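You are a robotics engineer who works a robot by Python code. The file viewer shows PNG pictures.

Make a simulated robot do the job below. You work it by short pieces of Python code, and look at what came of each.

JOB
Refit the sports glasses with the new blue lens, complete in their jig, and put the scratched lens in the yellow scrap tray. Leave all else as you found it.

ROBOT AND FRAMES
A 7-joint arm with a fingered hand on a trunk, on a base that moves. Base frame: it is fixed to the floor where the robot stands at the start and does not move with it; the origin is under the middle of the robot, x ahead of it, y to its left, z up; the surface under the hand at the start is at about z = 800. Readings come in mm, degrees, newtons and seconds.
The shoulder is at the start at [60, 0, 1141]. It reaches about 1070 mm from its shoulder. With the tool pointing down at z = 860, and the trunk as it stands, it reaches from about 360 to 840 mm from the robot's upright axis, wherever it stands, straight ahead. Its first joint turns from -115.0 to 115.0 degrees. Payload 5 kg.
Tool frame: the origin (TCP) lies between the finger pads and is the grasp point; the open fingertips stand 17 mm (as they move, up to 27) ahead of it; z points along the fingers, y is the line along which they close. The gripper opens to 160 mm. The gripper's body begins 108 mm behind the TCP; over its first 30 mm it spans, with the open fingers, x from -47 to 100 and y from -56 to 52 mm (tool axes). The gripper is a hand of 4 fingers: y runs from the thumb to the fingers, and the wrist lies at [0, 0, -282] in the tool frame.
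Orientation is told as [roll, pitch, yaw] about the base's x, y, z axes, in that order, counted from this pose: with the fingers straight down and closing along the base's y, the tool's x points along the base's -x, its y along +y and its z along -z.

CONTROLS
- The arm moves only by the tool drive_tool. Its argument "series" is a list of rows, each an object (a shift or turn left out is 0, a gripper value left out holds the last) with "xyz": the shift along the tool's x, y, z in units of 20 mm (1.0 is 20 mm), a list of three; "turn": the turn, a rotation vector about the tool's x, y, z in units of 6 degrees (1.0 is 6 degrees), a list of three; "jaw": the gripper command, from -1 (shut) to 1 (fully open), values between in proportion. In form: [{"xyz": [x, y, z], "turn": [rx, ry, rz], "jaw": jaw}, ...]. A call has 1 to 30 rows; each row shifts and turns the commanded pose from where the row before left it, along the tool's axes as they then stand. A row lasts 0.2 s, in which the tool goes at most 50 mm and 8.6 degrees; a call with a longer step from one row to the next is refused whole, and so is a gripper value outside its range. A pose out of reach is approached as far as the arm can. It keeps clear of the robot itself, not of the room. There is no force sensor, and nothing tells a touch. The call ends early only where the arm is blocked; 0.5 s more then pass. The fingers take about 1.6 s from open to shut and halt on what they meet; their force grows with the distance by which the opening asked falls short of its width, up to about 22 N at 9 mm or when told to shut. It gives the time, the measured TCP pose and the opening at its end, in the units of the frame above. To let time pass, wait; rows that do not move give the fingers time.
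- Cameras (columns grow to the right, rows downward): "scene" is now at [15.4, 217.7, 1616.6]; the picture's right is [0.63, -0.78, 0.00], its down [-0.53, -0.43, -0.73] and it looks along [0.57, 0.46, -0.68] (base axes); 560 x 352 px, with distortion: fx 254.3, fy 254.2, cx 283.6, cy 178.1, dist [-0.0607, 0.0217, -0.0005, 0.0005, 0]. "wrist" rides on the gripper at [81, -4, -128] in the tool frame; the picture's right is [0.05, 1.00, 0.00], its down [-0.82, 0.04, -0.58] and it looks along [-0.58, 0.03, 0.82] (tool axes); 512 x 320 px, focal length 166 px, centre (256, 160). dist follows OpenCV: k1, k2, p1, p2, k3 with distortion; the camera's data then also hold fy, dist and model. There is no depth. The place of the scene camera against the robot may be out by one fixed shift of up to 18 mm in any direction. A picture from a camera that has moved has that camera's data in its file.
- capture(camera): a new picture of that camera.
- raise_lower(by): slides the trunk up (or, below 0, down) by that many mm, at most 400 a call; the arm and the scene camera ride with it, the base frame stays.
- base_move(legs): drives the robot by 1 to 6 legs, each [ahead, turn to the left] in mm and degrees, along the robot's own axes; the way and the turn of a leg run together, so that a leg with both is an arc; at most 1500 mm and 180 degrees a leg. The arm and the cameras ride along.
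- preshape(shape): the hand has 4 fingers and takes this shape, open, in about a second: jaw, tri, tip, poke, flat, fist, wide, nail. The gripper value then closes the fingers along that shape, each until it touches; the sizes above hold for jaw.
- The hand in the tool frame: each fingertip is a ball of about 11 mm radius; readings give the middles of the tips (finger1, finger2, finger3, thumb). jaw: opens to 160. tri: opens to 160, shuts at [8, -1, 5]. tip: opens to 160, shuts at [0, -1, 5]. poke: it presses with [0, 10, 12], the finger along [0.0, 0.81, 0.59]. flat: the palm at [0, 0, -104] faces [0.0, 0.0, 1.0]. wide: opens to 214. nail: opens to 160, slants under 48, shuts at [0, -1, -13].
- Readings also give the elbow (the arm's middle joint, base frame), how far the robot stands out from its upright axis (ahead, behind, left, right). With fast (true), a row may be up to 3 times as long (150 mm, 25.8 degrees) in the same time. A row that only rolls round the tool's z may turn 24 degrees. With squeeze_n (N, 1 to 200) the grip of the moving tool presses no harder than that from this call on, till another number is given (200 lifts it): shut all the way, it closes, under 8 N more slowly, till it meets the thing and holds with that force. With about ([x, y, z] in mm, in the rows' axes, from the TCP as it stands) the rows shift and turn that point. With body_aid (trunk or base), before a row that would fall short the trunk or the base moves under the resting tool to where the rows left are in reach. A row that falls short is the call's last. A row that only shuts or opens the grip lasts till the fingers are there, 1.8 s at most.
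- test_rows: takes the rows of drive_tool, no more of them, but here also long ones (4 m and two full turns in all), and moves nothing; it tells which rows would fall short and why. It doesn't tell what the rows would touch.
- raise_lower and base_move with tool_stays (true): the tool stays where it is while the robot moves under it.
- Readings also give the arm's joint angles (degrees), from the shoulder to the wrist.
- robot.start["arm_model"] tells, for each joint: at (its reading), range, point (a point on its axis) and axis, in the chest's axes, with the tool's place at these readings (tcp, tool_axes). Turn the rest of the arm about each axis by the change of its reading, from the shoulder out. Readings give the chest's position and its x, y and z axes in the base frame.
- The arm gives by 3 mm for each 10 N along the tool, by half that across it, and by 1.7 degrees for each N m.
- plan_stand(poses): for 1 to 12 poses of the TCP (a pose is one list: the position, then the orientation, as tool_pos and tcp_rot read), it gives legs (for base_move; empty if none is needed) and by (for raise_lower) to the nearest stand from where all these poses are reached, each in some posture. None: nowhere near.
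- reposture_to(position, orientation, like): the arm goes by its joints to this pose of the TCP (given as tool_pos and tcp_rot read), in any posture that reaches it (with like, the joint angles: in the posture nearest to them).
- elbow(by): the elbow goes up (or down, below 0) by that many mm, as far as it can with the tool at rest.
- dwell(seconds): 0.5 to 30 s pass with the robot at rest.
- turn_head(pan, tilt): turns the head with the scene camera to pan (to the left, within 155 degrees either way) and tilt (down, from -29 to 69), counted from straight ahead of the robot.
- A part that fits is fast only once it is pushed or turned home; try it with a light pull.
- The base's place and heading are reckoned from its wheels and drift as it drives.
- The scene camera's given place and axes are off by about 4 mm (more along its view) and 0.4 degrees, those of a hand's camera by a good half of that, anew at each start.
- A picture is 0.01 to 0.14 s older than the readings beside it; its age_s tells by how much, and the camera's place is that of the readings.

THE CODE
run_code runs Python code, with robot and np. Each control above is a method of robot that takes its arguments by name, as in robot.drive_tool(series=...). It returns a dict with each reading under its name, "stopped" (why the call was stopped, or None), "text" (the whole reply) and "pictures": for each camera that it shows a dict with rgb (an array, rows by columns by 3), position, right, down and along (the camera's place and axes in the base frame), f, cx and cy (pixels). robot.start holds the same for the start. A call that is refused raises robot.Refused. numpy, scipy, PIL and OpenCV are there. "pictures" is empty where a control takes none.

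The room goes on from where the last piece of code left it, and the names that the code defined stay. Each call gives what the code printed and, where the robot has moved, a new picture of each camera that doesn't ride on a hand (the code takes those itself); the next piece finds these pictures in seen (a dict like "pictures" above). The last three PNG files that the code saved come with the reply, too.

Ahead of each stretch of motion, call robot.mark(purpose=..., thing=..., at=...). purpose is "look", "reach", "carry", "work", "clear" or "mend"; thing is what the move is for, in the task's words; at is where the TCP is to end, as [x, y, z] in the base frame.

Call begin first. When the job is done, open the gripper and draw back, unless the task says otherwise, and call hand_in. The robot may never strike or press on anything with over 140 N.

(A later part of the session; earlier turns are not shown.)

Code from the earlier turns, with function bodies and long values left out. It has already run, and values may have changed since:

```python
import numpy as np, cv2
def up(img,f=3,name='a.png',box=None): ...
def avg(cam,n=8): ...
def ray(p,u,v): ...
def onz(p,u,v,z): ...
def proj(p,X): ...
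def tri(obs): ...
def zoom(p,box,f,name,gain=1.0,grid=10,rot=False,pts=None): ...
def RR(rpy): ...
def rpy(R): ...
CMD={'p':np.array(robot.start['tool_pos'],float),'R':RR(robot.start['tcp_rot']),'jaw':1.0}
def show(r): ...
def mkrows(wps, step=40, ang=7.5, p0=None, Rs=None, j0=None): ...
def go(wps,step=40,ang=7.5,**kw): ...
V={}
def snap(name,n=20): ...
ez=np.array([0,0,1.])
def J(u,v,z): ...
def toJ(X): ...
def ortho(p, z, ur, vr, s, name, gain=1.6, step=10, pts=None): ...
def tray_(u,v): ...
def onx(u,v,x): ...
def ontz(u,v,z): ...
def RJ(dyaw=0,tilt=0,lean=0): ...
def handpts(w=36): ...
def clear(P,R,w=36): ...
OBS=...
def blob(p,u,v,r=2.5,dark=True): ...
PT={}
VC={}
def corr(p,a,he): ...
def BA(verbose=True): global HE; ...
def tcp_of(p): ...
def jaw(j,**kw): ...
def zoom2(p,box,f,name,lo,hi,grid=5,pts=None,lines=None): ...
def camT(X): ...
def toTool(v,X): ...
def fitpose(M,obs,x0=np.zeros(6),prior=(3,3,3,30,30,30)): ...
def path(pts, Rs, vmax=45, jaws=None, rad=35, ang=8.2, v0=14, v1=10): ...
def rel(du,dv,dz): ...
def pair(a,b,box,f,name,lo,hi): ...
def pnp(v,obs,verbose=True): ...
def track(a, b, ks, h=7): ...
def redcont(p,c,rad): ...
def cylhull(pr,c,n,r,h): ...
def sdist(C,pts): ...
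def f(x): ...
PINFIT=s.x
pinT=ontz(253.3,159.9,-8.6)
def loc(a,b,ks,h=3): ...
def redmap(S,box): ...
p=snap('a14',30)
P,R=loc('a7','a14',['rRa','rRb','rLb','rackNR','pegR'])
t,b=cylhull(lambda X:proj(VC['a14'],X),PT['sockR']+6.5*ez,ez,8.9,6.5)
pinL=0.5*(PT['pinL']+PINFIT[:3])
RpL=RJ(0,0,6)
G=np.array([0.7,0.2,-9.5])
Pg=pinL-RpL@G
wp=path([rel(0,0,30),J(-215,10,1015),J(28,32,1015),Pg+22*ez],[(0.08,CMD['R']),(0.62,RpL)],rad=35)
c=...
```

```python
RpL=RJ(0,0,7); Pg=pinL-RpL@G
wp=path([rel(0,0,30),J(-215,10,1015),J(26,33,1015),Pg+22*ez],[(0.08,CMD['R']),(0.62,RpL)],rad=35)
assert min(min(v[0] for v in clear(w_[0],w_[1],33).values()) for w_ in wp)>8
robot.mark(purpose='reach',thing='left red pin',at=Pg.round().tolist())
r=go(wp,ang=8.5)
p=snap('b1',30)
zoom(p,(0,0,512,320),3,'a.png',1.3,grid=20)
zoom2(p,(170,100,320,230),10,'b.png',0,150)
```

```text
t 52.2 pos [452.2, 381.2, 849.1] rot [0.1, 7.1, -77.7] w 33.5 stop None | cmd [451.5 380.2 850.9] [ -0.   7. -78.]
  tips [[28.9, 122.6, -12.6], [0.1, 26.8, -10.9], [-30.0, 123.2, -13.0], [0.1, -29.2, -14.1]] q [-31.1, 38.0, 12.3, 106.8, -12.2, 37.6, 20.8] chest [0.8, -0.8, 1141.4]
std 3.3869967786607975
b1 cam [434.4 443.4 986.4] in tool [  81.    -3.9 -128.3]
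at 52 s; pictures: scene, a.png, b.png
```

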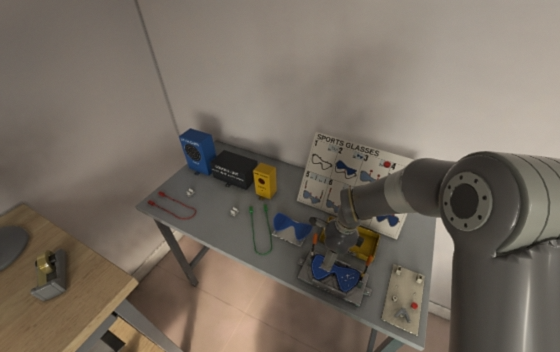

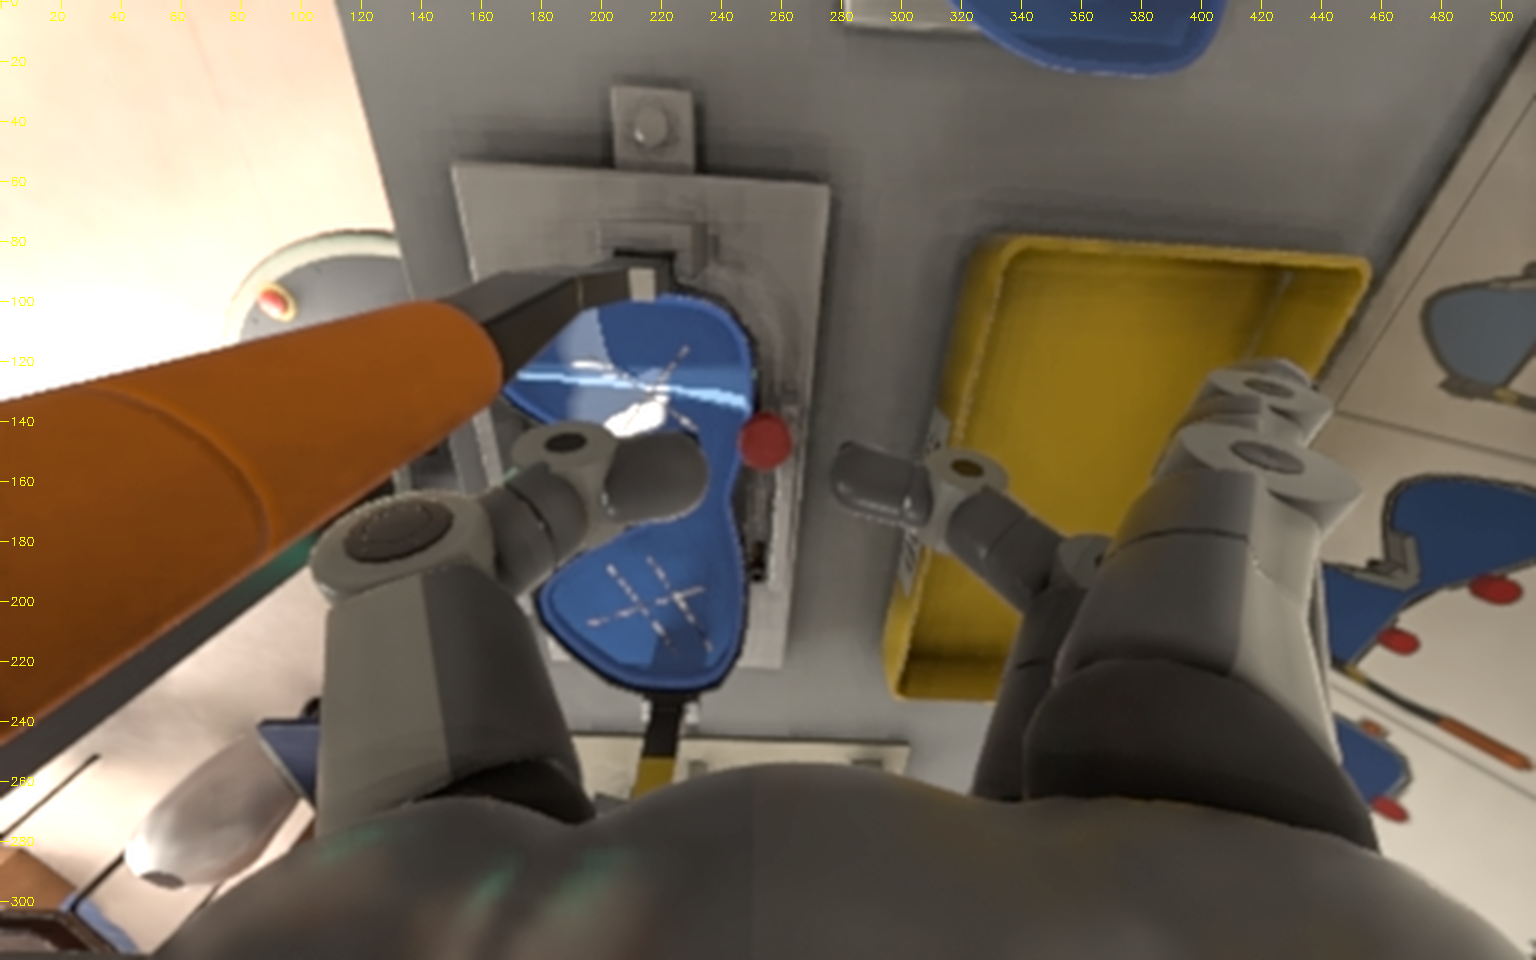

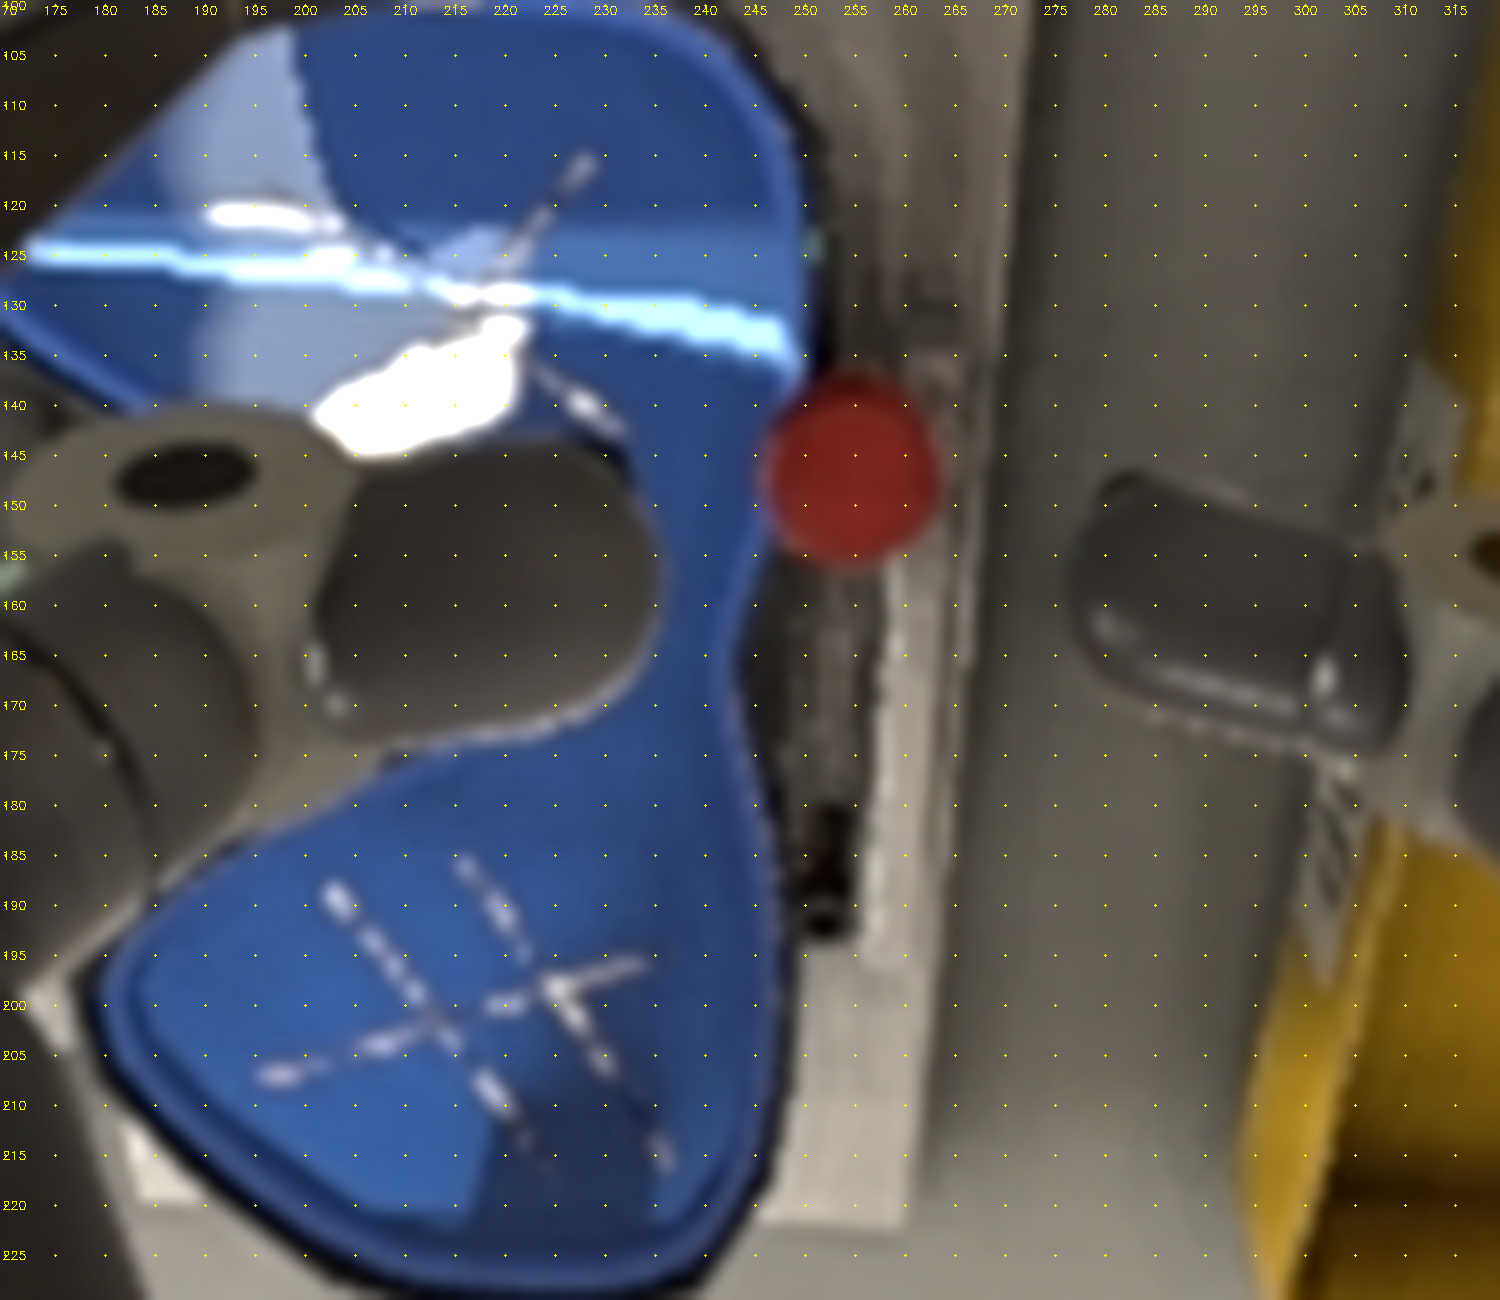

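```python
b1=V['b1']
zoom2(b1,(140,20,290,110),10,'b.png',0,170)
OBS['b1']={'pinL':(254.4,147.8),'jigFR':(259.6,222.6),'jigNR':(183.6,219.8),'holeR':(251.8,191.7),'jigFL':(275.8,61),'jigNL':(150.3,53.6),'rackFL':(303,247.7)}
OBS['a5']['pinL']=(246.7,77.8)
BA()
P,R=tcp_of(VC['b1']); print('tcp',toJ(P).round(1),'act-cmd',(toJ(P)-toJ(CMD['p'])).round(1),(rpy(R)-rpy(CMD['R'])).round(2))
print(toJ(onz(VC['b1'],254.4,147.8,838.6)))
```

```text
w0 [-0.53 -0.14 -0.01  0.02 -0.07 -0.07] rms 0.25 [('wingLi', [0.1, 0.7])]
w2 [ 0.26  0.97 -0.04 -0.05  0.15 -0.07] rms 0.22 []
n1 [ 0.34  0.5   0.51  0.08 -0.02  0.02] rms 0.28 []
n2 [-0.49 -1.18 -0.27  0.07 -0.09 -0.02] rms 0.22 []
n3 [ 0.23 -0.22  0.78 -0.   -0.07 -0.16] rms 0.26 [('wingRo', [-1.0, 0.2])]
n5 [ 1.05 -0.06  0.55  0.07 -0.33 -0.01] rms 0.19 []
n6 [-1.32 -0.82 -0.67 -0.15  0.15  0.08] rms 0.22 []
n7 [-0.04 -0.11 -0.99  0.03  0.07 -0.04] rms 0.09 []
n8 [ 0.37 -0.18 -0.12 -0.04  0.03 -0.07] rms 0.12 []
n12 [-0.56  0.24  0.09  0.08 -0.01 -0.07] rms 0.09 []
a1 [-0.3   0.6   0.55 -0.12  0.2   0.21] rms 0.23 []
a5 [ 0.75 -0.33 -0.18 -0.04  0.06  0.28] rms 0.29 []
a6 [ 0.35  0.06  0.    0.01 -0.04  0.02] rms 0.03 []
b1 [-0.2   0.59 -0.24 -0.01 -0.01 -0.01] rms 0.2 []
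he [-0.69  0.19 -0.06 -0.03  0.03 -0.01]
{'apexL': [6.7, 0.3, 836.5], 'apexR': [-5.2, 0.5, 837.1], 'boss': [0.8, -12.0, 827.4], 'crossL': [42.9, -6.6, 831.2], 'holeR': [-29.6, 31.2, 830.7], 'hubN': [0.4, -16.0, 837.0], 'jigFL': [105.7, 47.3, 809.8], 'jigFR': [-103.4, 46.6, 810.5], 'jigNL': [105.1, -67.0, 807.1], 'jigNR': [-103.4, -67.1, 810.5], 'pinL': [30.9, 31.5, 837.9], 'pinR': [-29.0, 31.2, 838.8], 'rackFL': [-172.6, 126.9, 803.0], 'rackNL': [-172.6, -72.3, 802.1], 'rackNR': [-275.5, -72.0, 804.3], 'rectL': [-190.7, 102.0, 826.5], 'rectLc': [-184.2, 112.7, 826.0], 'rectR': [-258.2, 101.7, 826.6], 'rectRc': [-248.8, 108.1, 828.9], 'rootRi': [-3.9, -11.2, 837.4], 'rootRo': [-8.0, -4.6, 837.3], 'sLa': [56.7, -23.4, 836.0], 'sLd': [60.3, 6.5, 838.3], 'sockA': [-224.2, -34.6, 815.1], 'sockL': [-196.0, 2.1, 815.3], 'sockR': [-252.0, 1.9, 815.2], 'topR': [-81.0, -1.8, 985.2], 'wallNL': [56.2, -59.4, 832.6], 'wingLi': [17.3, -32.5, 839.9], 'wingLo': [22.8, -31.1, 838.7], 'wingRi': [-16.2, -33.2, 838.1], 'wingRo': [-21.6, -31.1, 838.8]}
tcp [ 32.2  32.1 848.5] act-cmd [ 1.   0.6 -2.4] [0.08 0.11 0.21]
[ 30.92461116  31.39715306 838.6       ]
at 52 s; pictures: b.png
```

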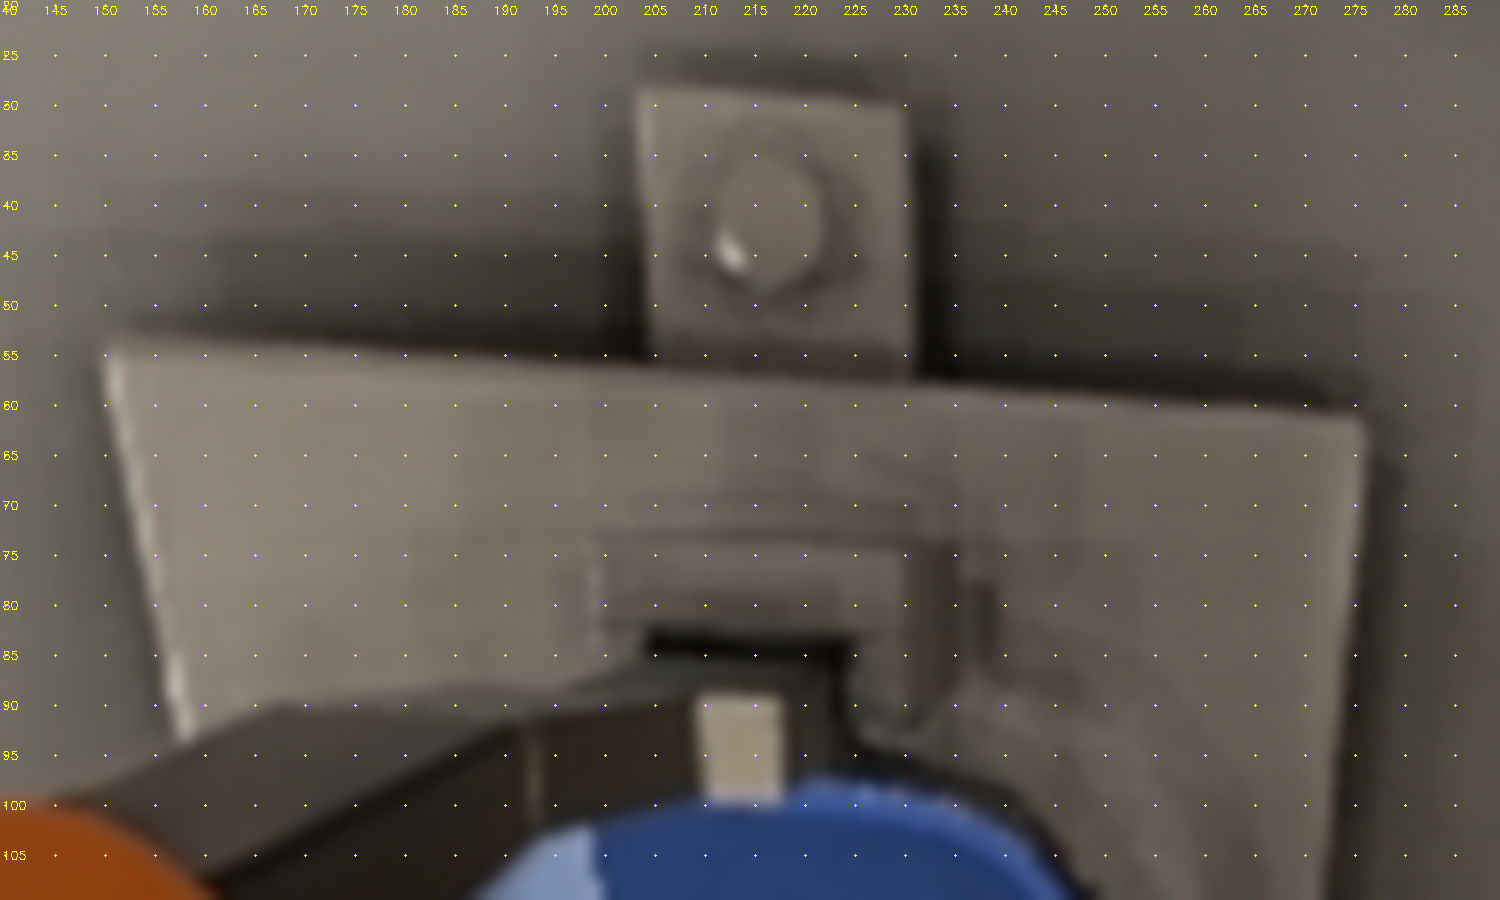

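```python
r=go([(rel(-1,-0.9,-12),None,None,6),(rel(-1,-0.9,-20),None,None,4)])
p=snap('b2',20)
P,R=loc('b1','b2',['jigFR','jigFL','jigNL','holeR','jigNR'],4)
pinL=J(30.9,31.4,838.6); print('pin in tool',((pinL-P)@R).round(1))
zoom2(p,(205,125,305,195),13,'a.png',0,130)
```

```text
t 53.7 pos [449.9, 378.7, 831.2] rot [0.1, 7.0, -77.7] w 33.5 stop None | cmd [450.8 379.  830.9] [ -0.   7. -78.]
  tips [[28.9, 122.6, -12.6], [0.1, 26.8, -10.9], [-30.0, 123.2, -13.0], [0.1, -29.2, -14.1]] q [-30.5, 39.9, 12.9, 107.3, -13.0, 34.9, 22.6] chest [0.7, -0.8, 1141.9]
std 2.437958085851972
b2 cam [432.4 440.4 967.5] in tool [  80.1   -3.7 -127.5]
['jigFR', 'jigFL', 'jigNL', 'holeR']
b2 tcp [ 29.9  29.8 829.9] act-cmd [-0.3 -0.9 -1. ] rms 0.07
pin in tool [ 2.   1.7 -8.5]
at 54 s; pictures: scene, a.png
```

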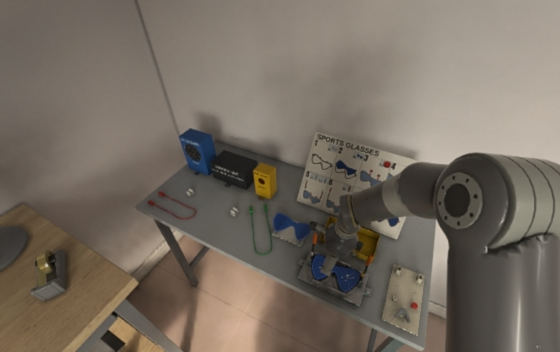

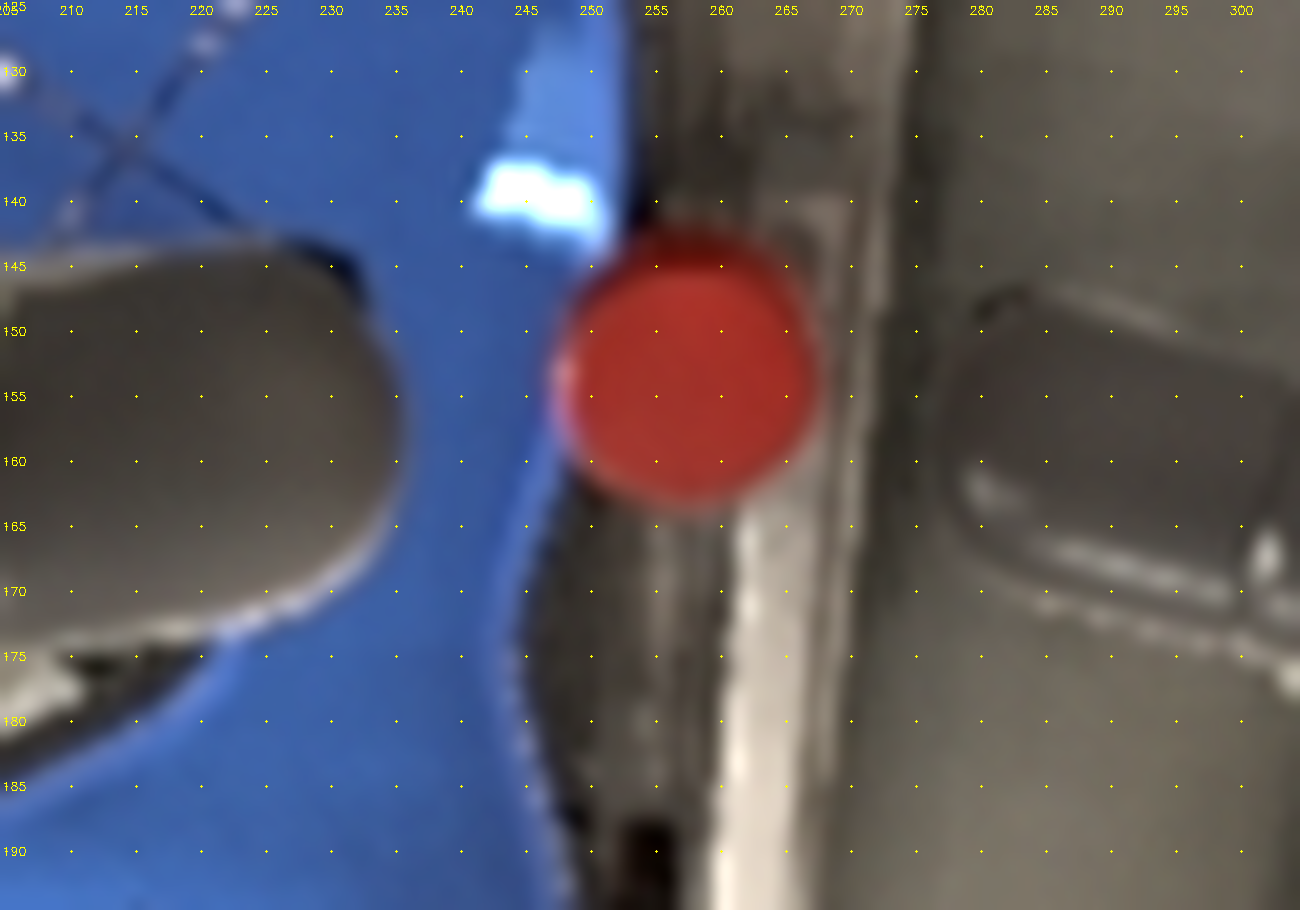

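```python
r=go([(rel(1.4,1.3,-0.6),None,None)])
r=jaw(-1,squeeze_n=12)
p=snap('b3',20)
P,R=loc('b1','b3',['jigFR','jigFL','jigNL','holeR','jigNR'],4); print('pin in tool',((pinL-P)@R).round(1))
robot.mark(purpose='work',thing='left red pin',at=rel(0,0,30).round().tolist())
r=go([(rel(0,0,12),None,None,3),(rel(0,0,34),None,None,8)])
p=snap('b4',40)
pair('b3','b4',(228,125,280,175),15,'a.png',0,120)
zoom2(p,(200,100,310,200),11,'b.png',0,130)
```

```text
t 54.1 pos [451.9, 381.5, 831.1] rot [0.1, 7.1, -77.7] w 33.5 stop None | cmd [451.8 380.6 830.3] [ -0.   7. -78.]
  tips [[28.9, 122.6, -12.6], [0.1, 26.8, -10.9], [-30.0, 123.2, -13.0], [0.1, -29.2, -14.1]] q [-30.6, 40.1, 12.9, 106.9, -13.1, 35.1, 22.6] chest [0.9, -0.8, 1141.8]
t 56.0 pos [451.7, 380.3, 830.1] rot [0.1, 7.1, -77.7] w 11.6 stop None | cmd [451.8 380.6 830.3] [ -0.   7. -78.]
  tips [[30.5, 107.5, -1.2], [0.0, 15.5, -12.0], [-30.2, 108.8, -1.9], [0.1, -19.9, -15.5]] q [-30.6, 40.2, 12.9, 106.7, -13.1, 35.2, 22.5] chest [1.0, -0.8, 1141.9]
std 3.4550366174512335
b3 cam [433.  442.4 967.7] in tool [  81.2   -4.8 -128.6]
['jigFR', 'jigFL', 'jigNL', 'holeR']
b3 tcp [ 31.5  32.7 829.5] act-cmd [-0.1  0.8 -0.8] rms 0.06
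pin in tool [ 0.5 -1.3 -9.1]
t 57.8 pos [452.1, 380.3, 865.1] rot [0.2, 7.1, -77.7] w 9.3 stop None | cmd [451.8 380.6 864.3] [ -0.   7. -78.]
  tips [[30.1, 100.7, 2.8], [-0.5, 14.5, -12.1], [-30.4, 95.6, 5.3], [-0.1, -19.9, -13.9]] q [-30.1, 36.4, 13.5, 106.9, -13.4, 39.3, 21.1] chest [0.7, -0.9, 1141.8]
std 3.70901559729258
b4 cam [ 434.3  444.5 1002.4] in tool [  83.    -3.3 -128. ]
at 58 s; pictures: scene, a.png, b.png
```

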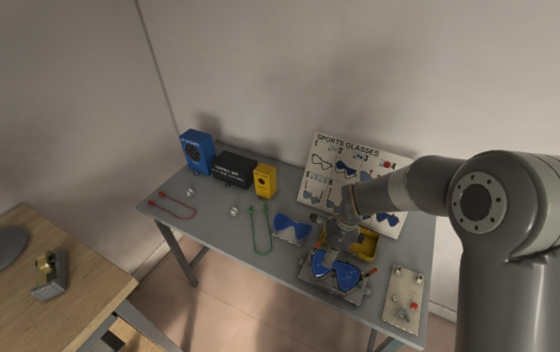

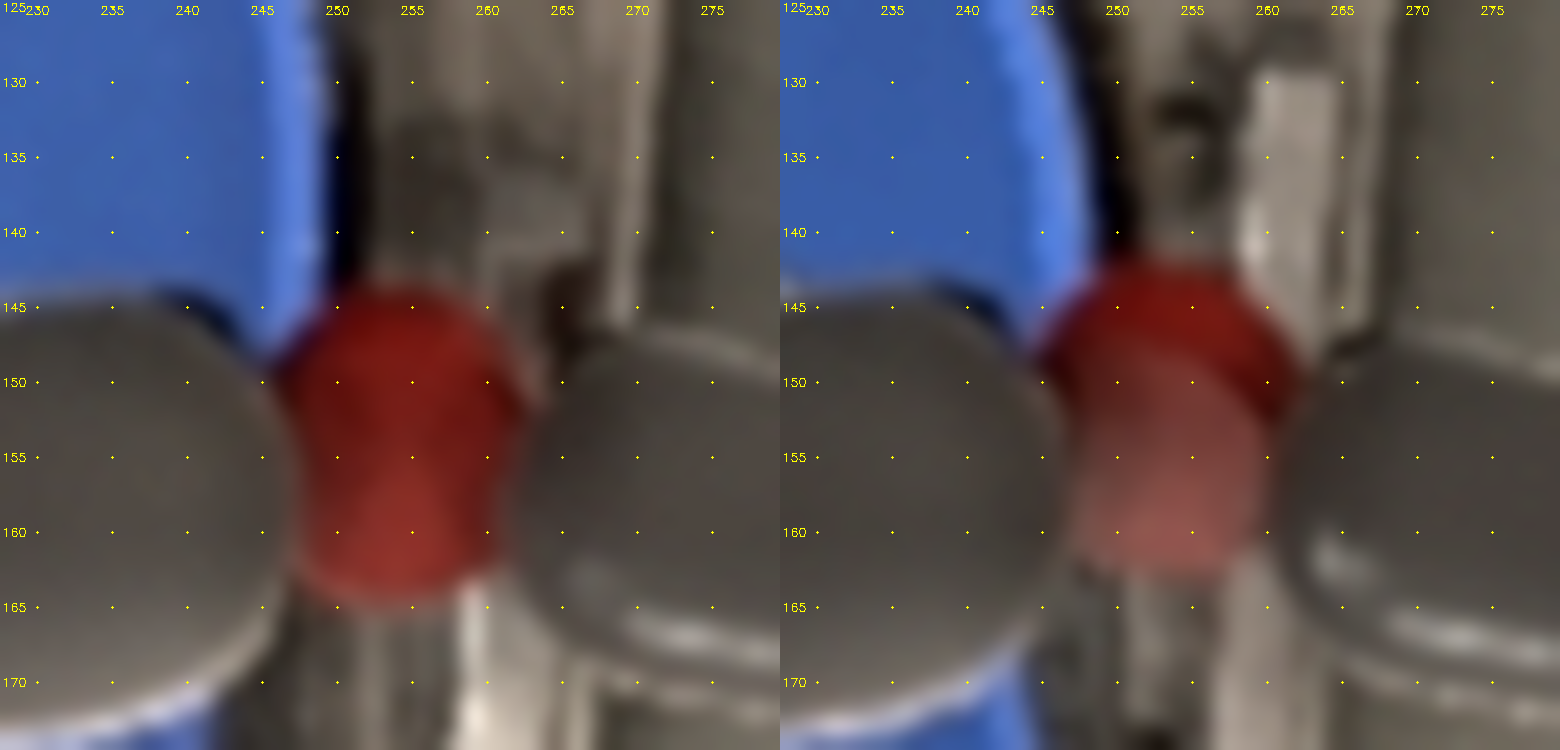

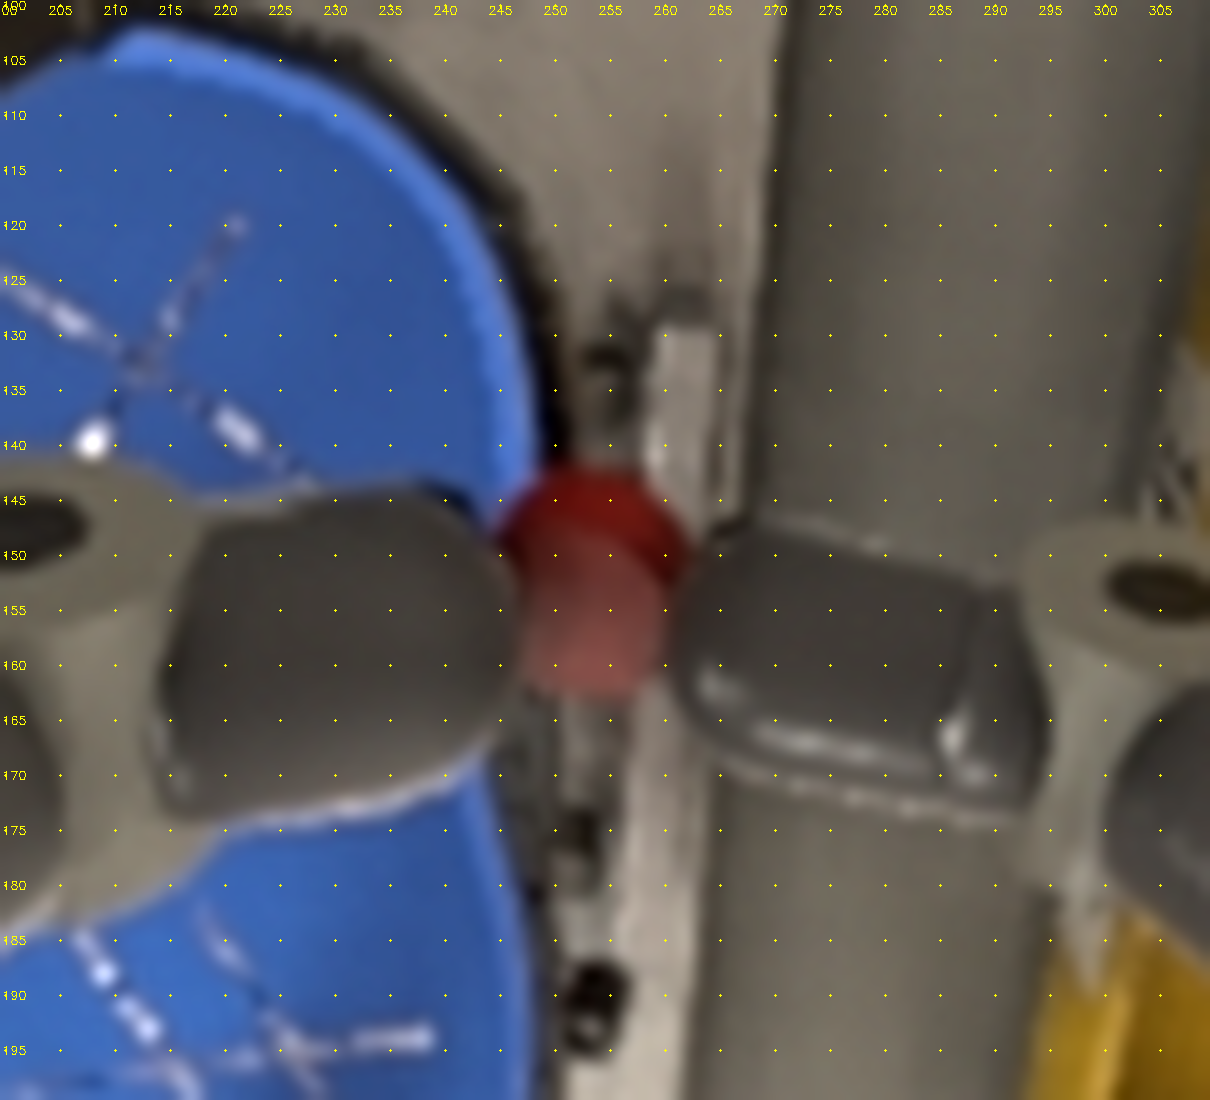

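```python
S6=avg('scene',10)
zoom(p,(0,0,512,320),3,'a.png',1.5,grid=20)
zoom(S6,(285,200,400,315),12,'b.png',1.5)
zoom(V['b3'],(0,0,512,320),3,'c.png',1.5,grid=20)
```

```text
std 0.7285439414513498
at 58 s; pictures: a.png, b.png, c.png
```

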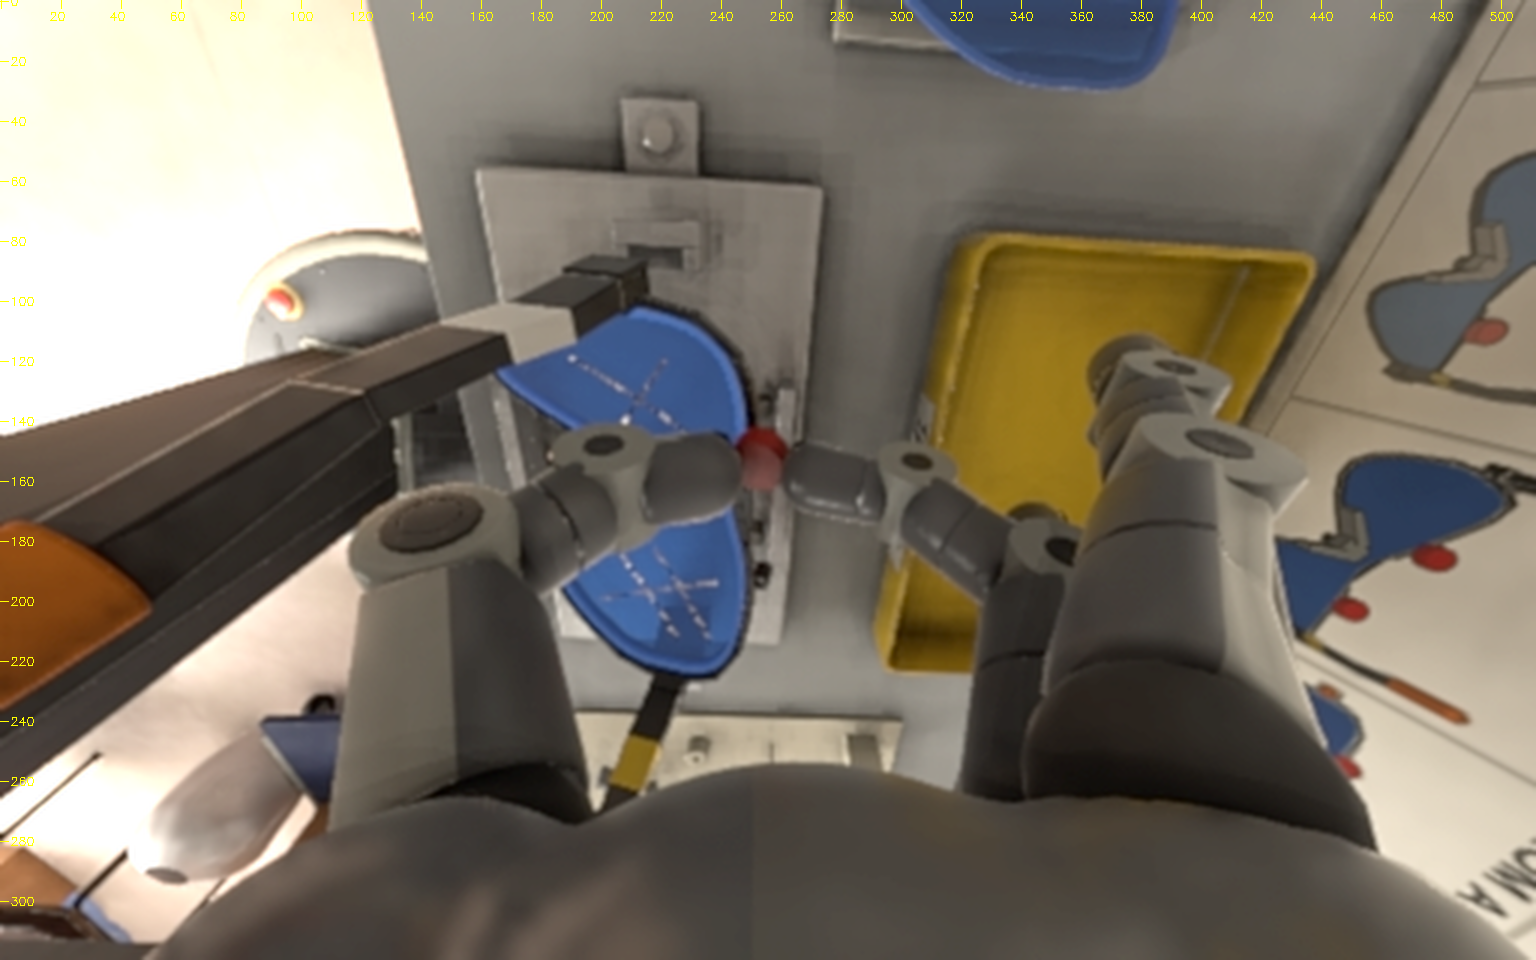

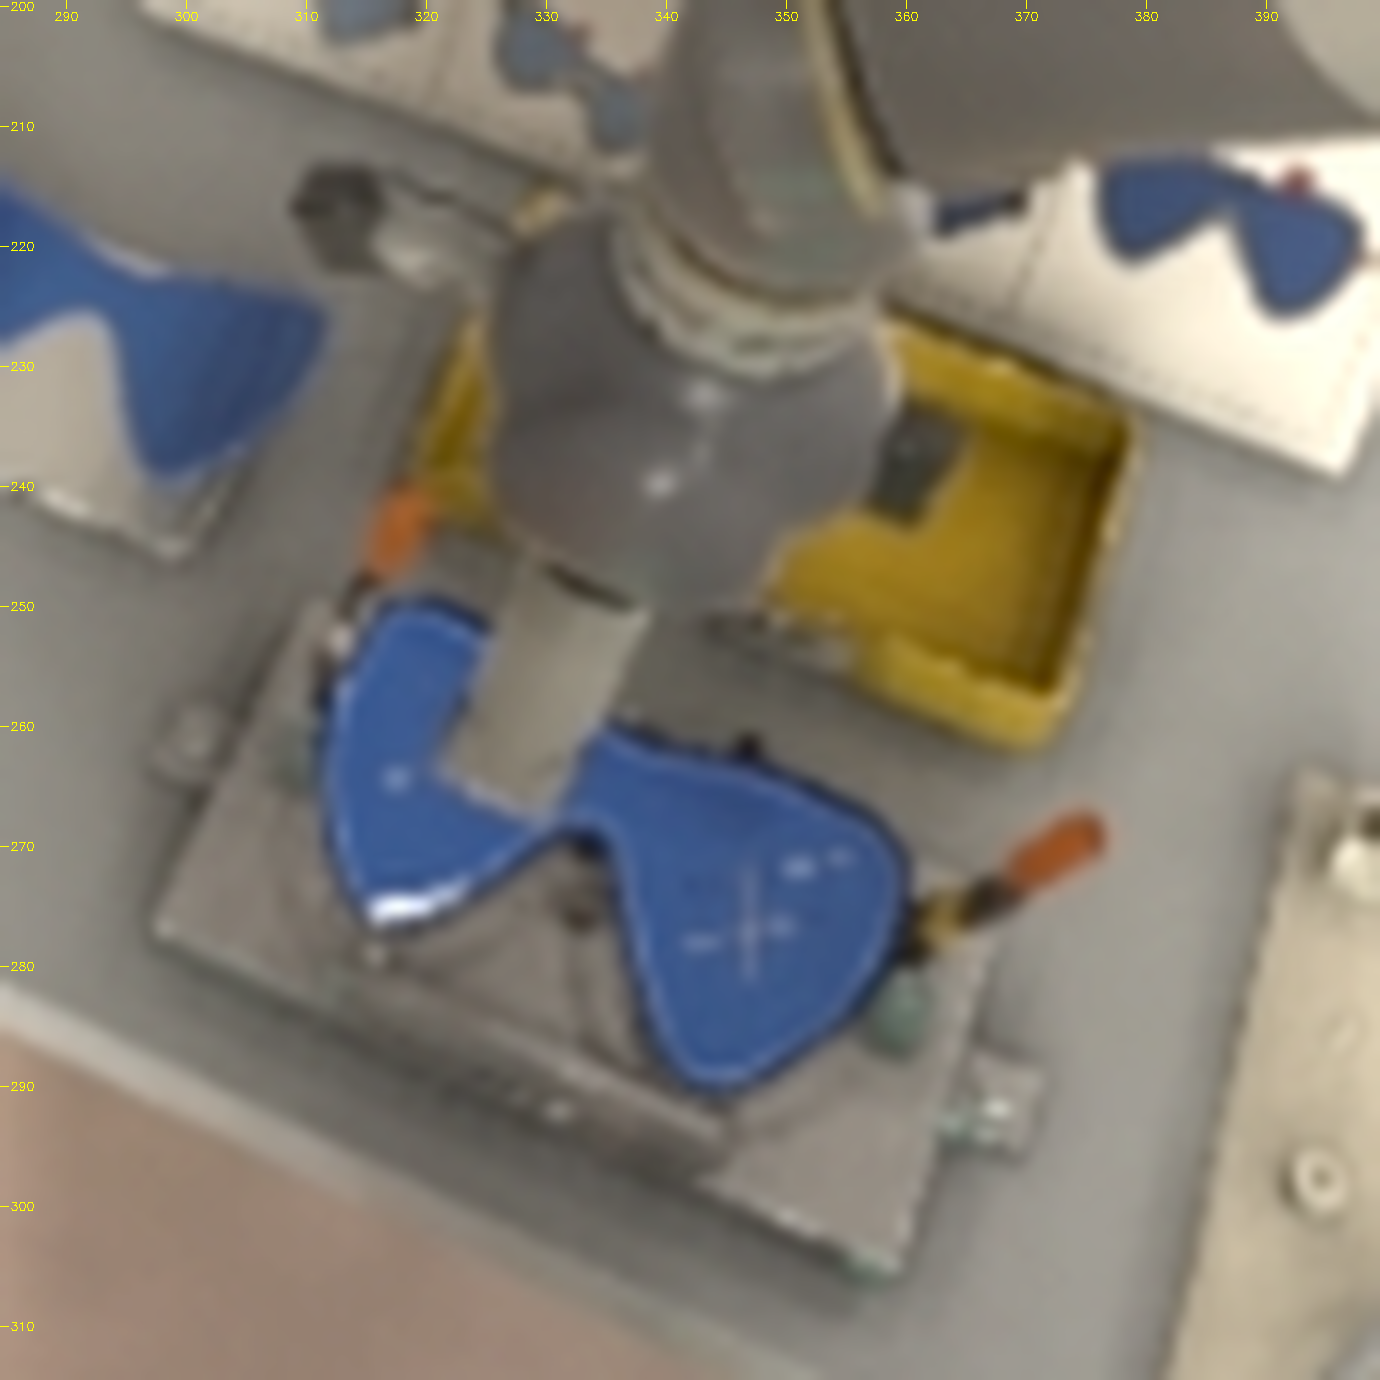

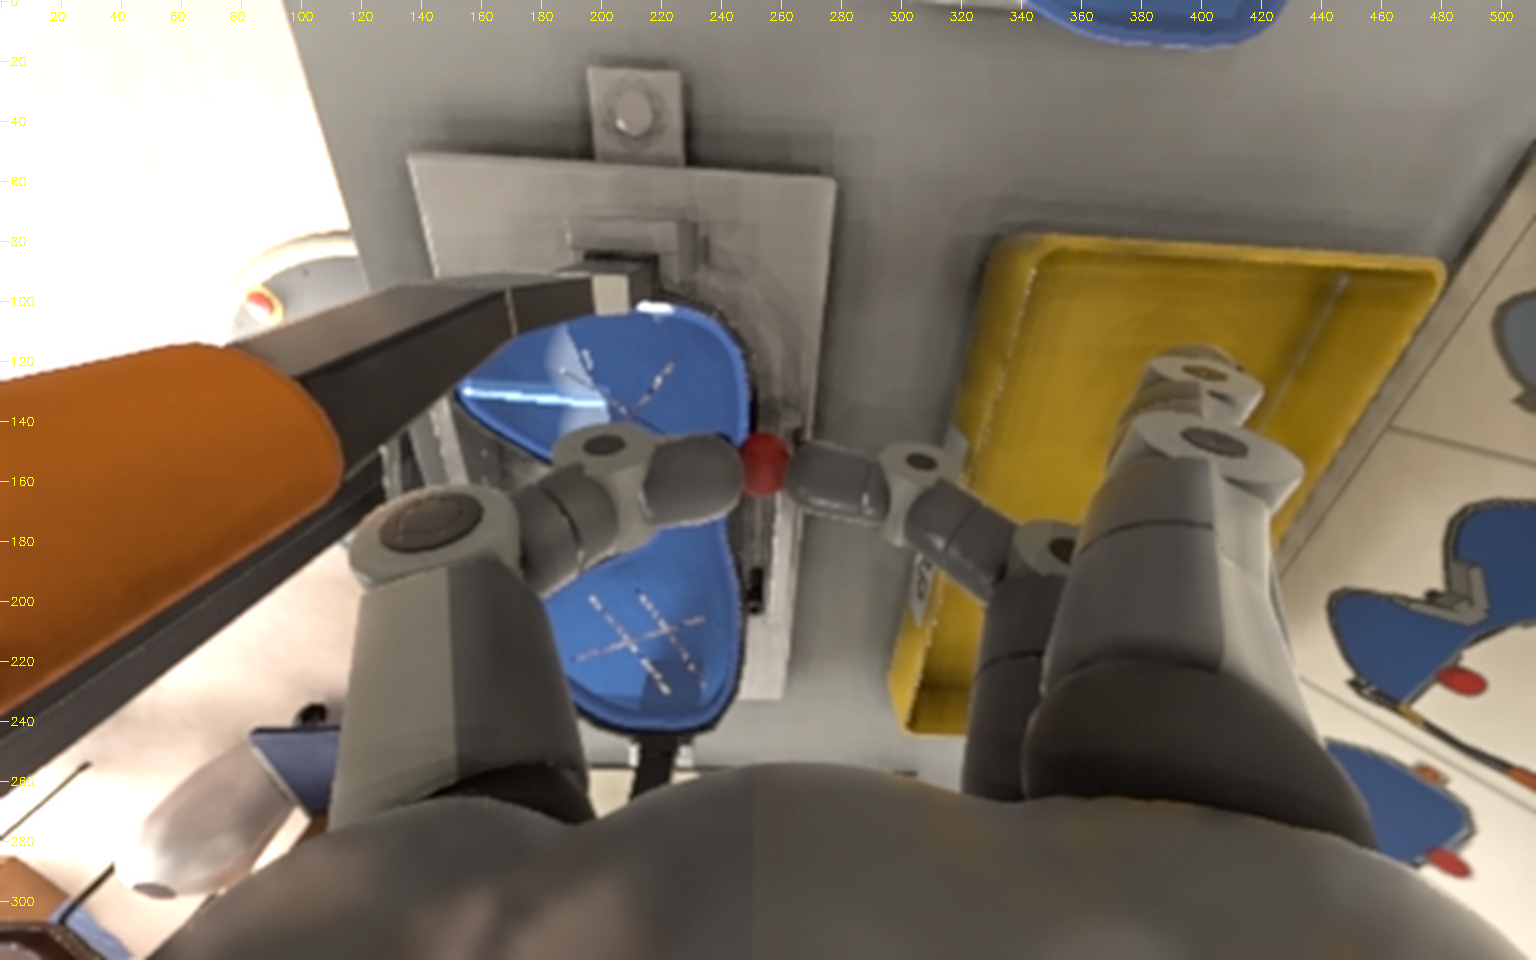

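```python
b4=V['b4']
P,R=loc('b1','b4',['jigFR','jigFL','jigNL','rackFL'],4)
zoom2(b4,(160,70,280,160),12,'a.png',0,150)
zoom2(b4,(165,165,280,270),11,'b.png',0,150)
zoom2(V['b3'],(165,175,280,270),11,'c.png',0,150)
```

```text
['jigFR', 'jigFL', 'jigNL', 'rackFL']
b4 tcp [ 32.1  32.8 864.3] act-cmd [0.5 0.9 0.1] rms 0.15
at 58 s; pictures: a.png, b.png, c.png
```

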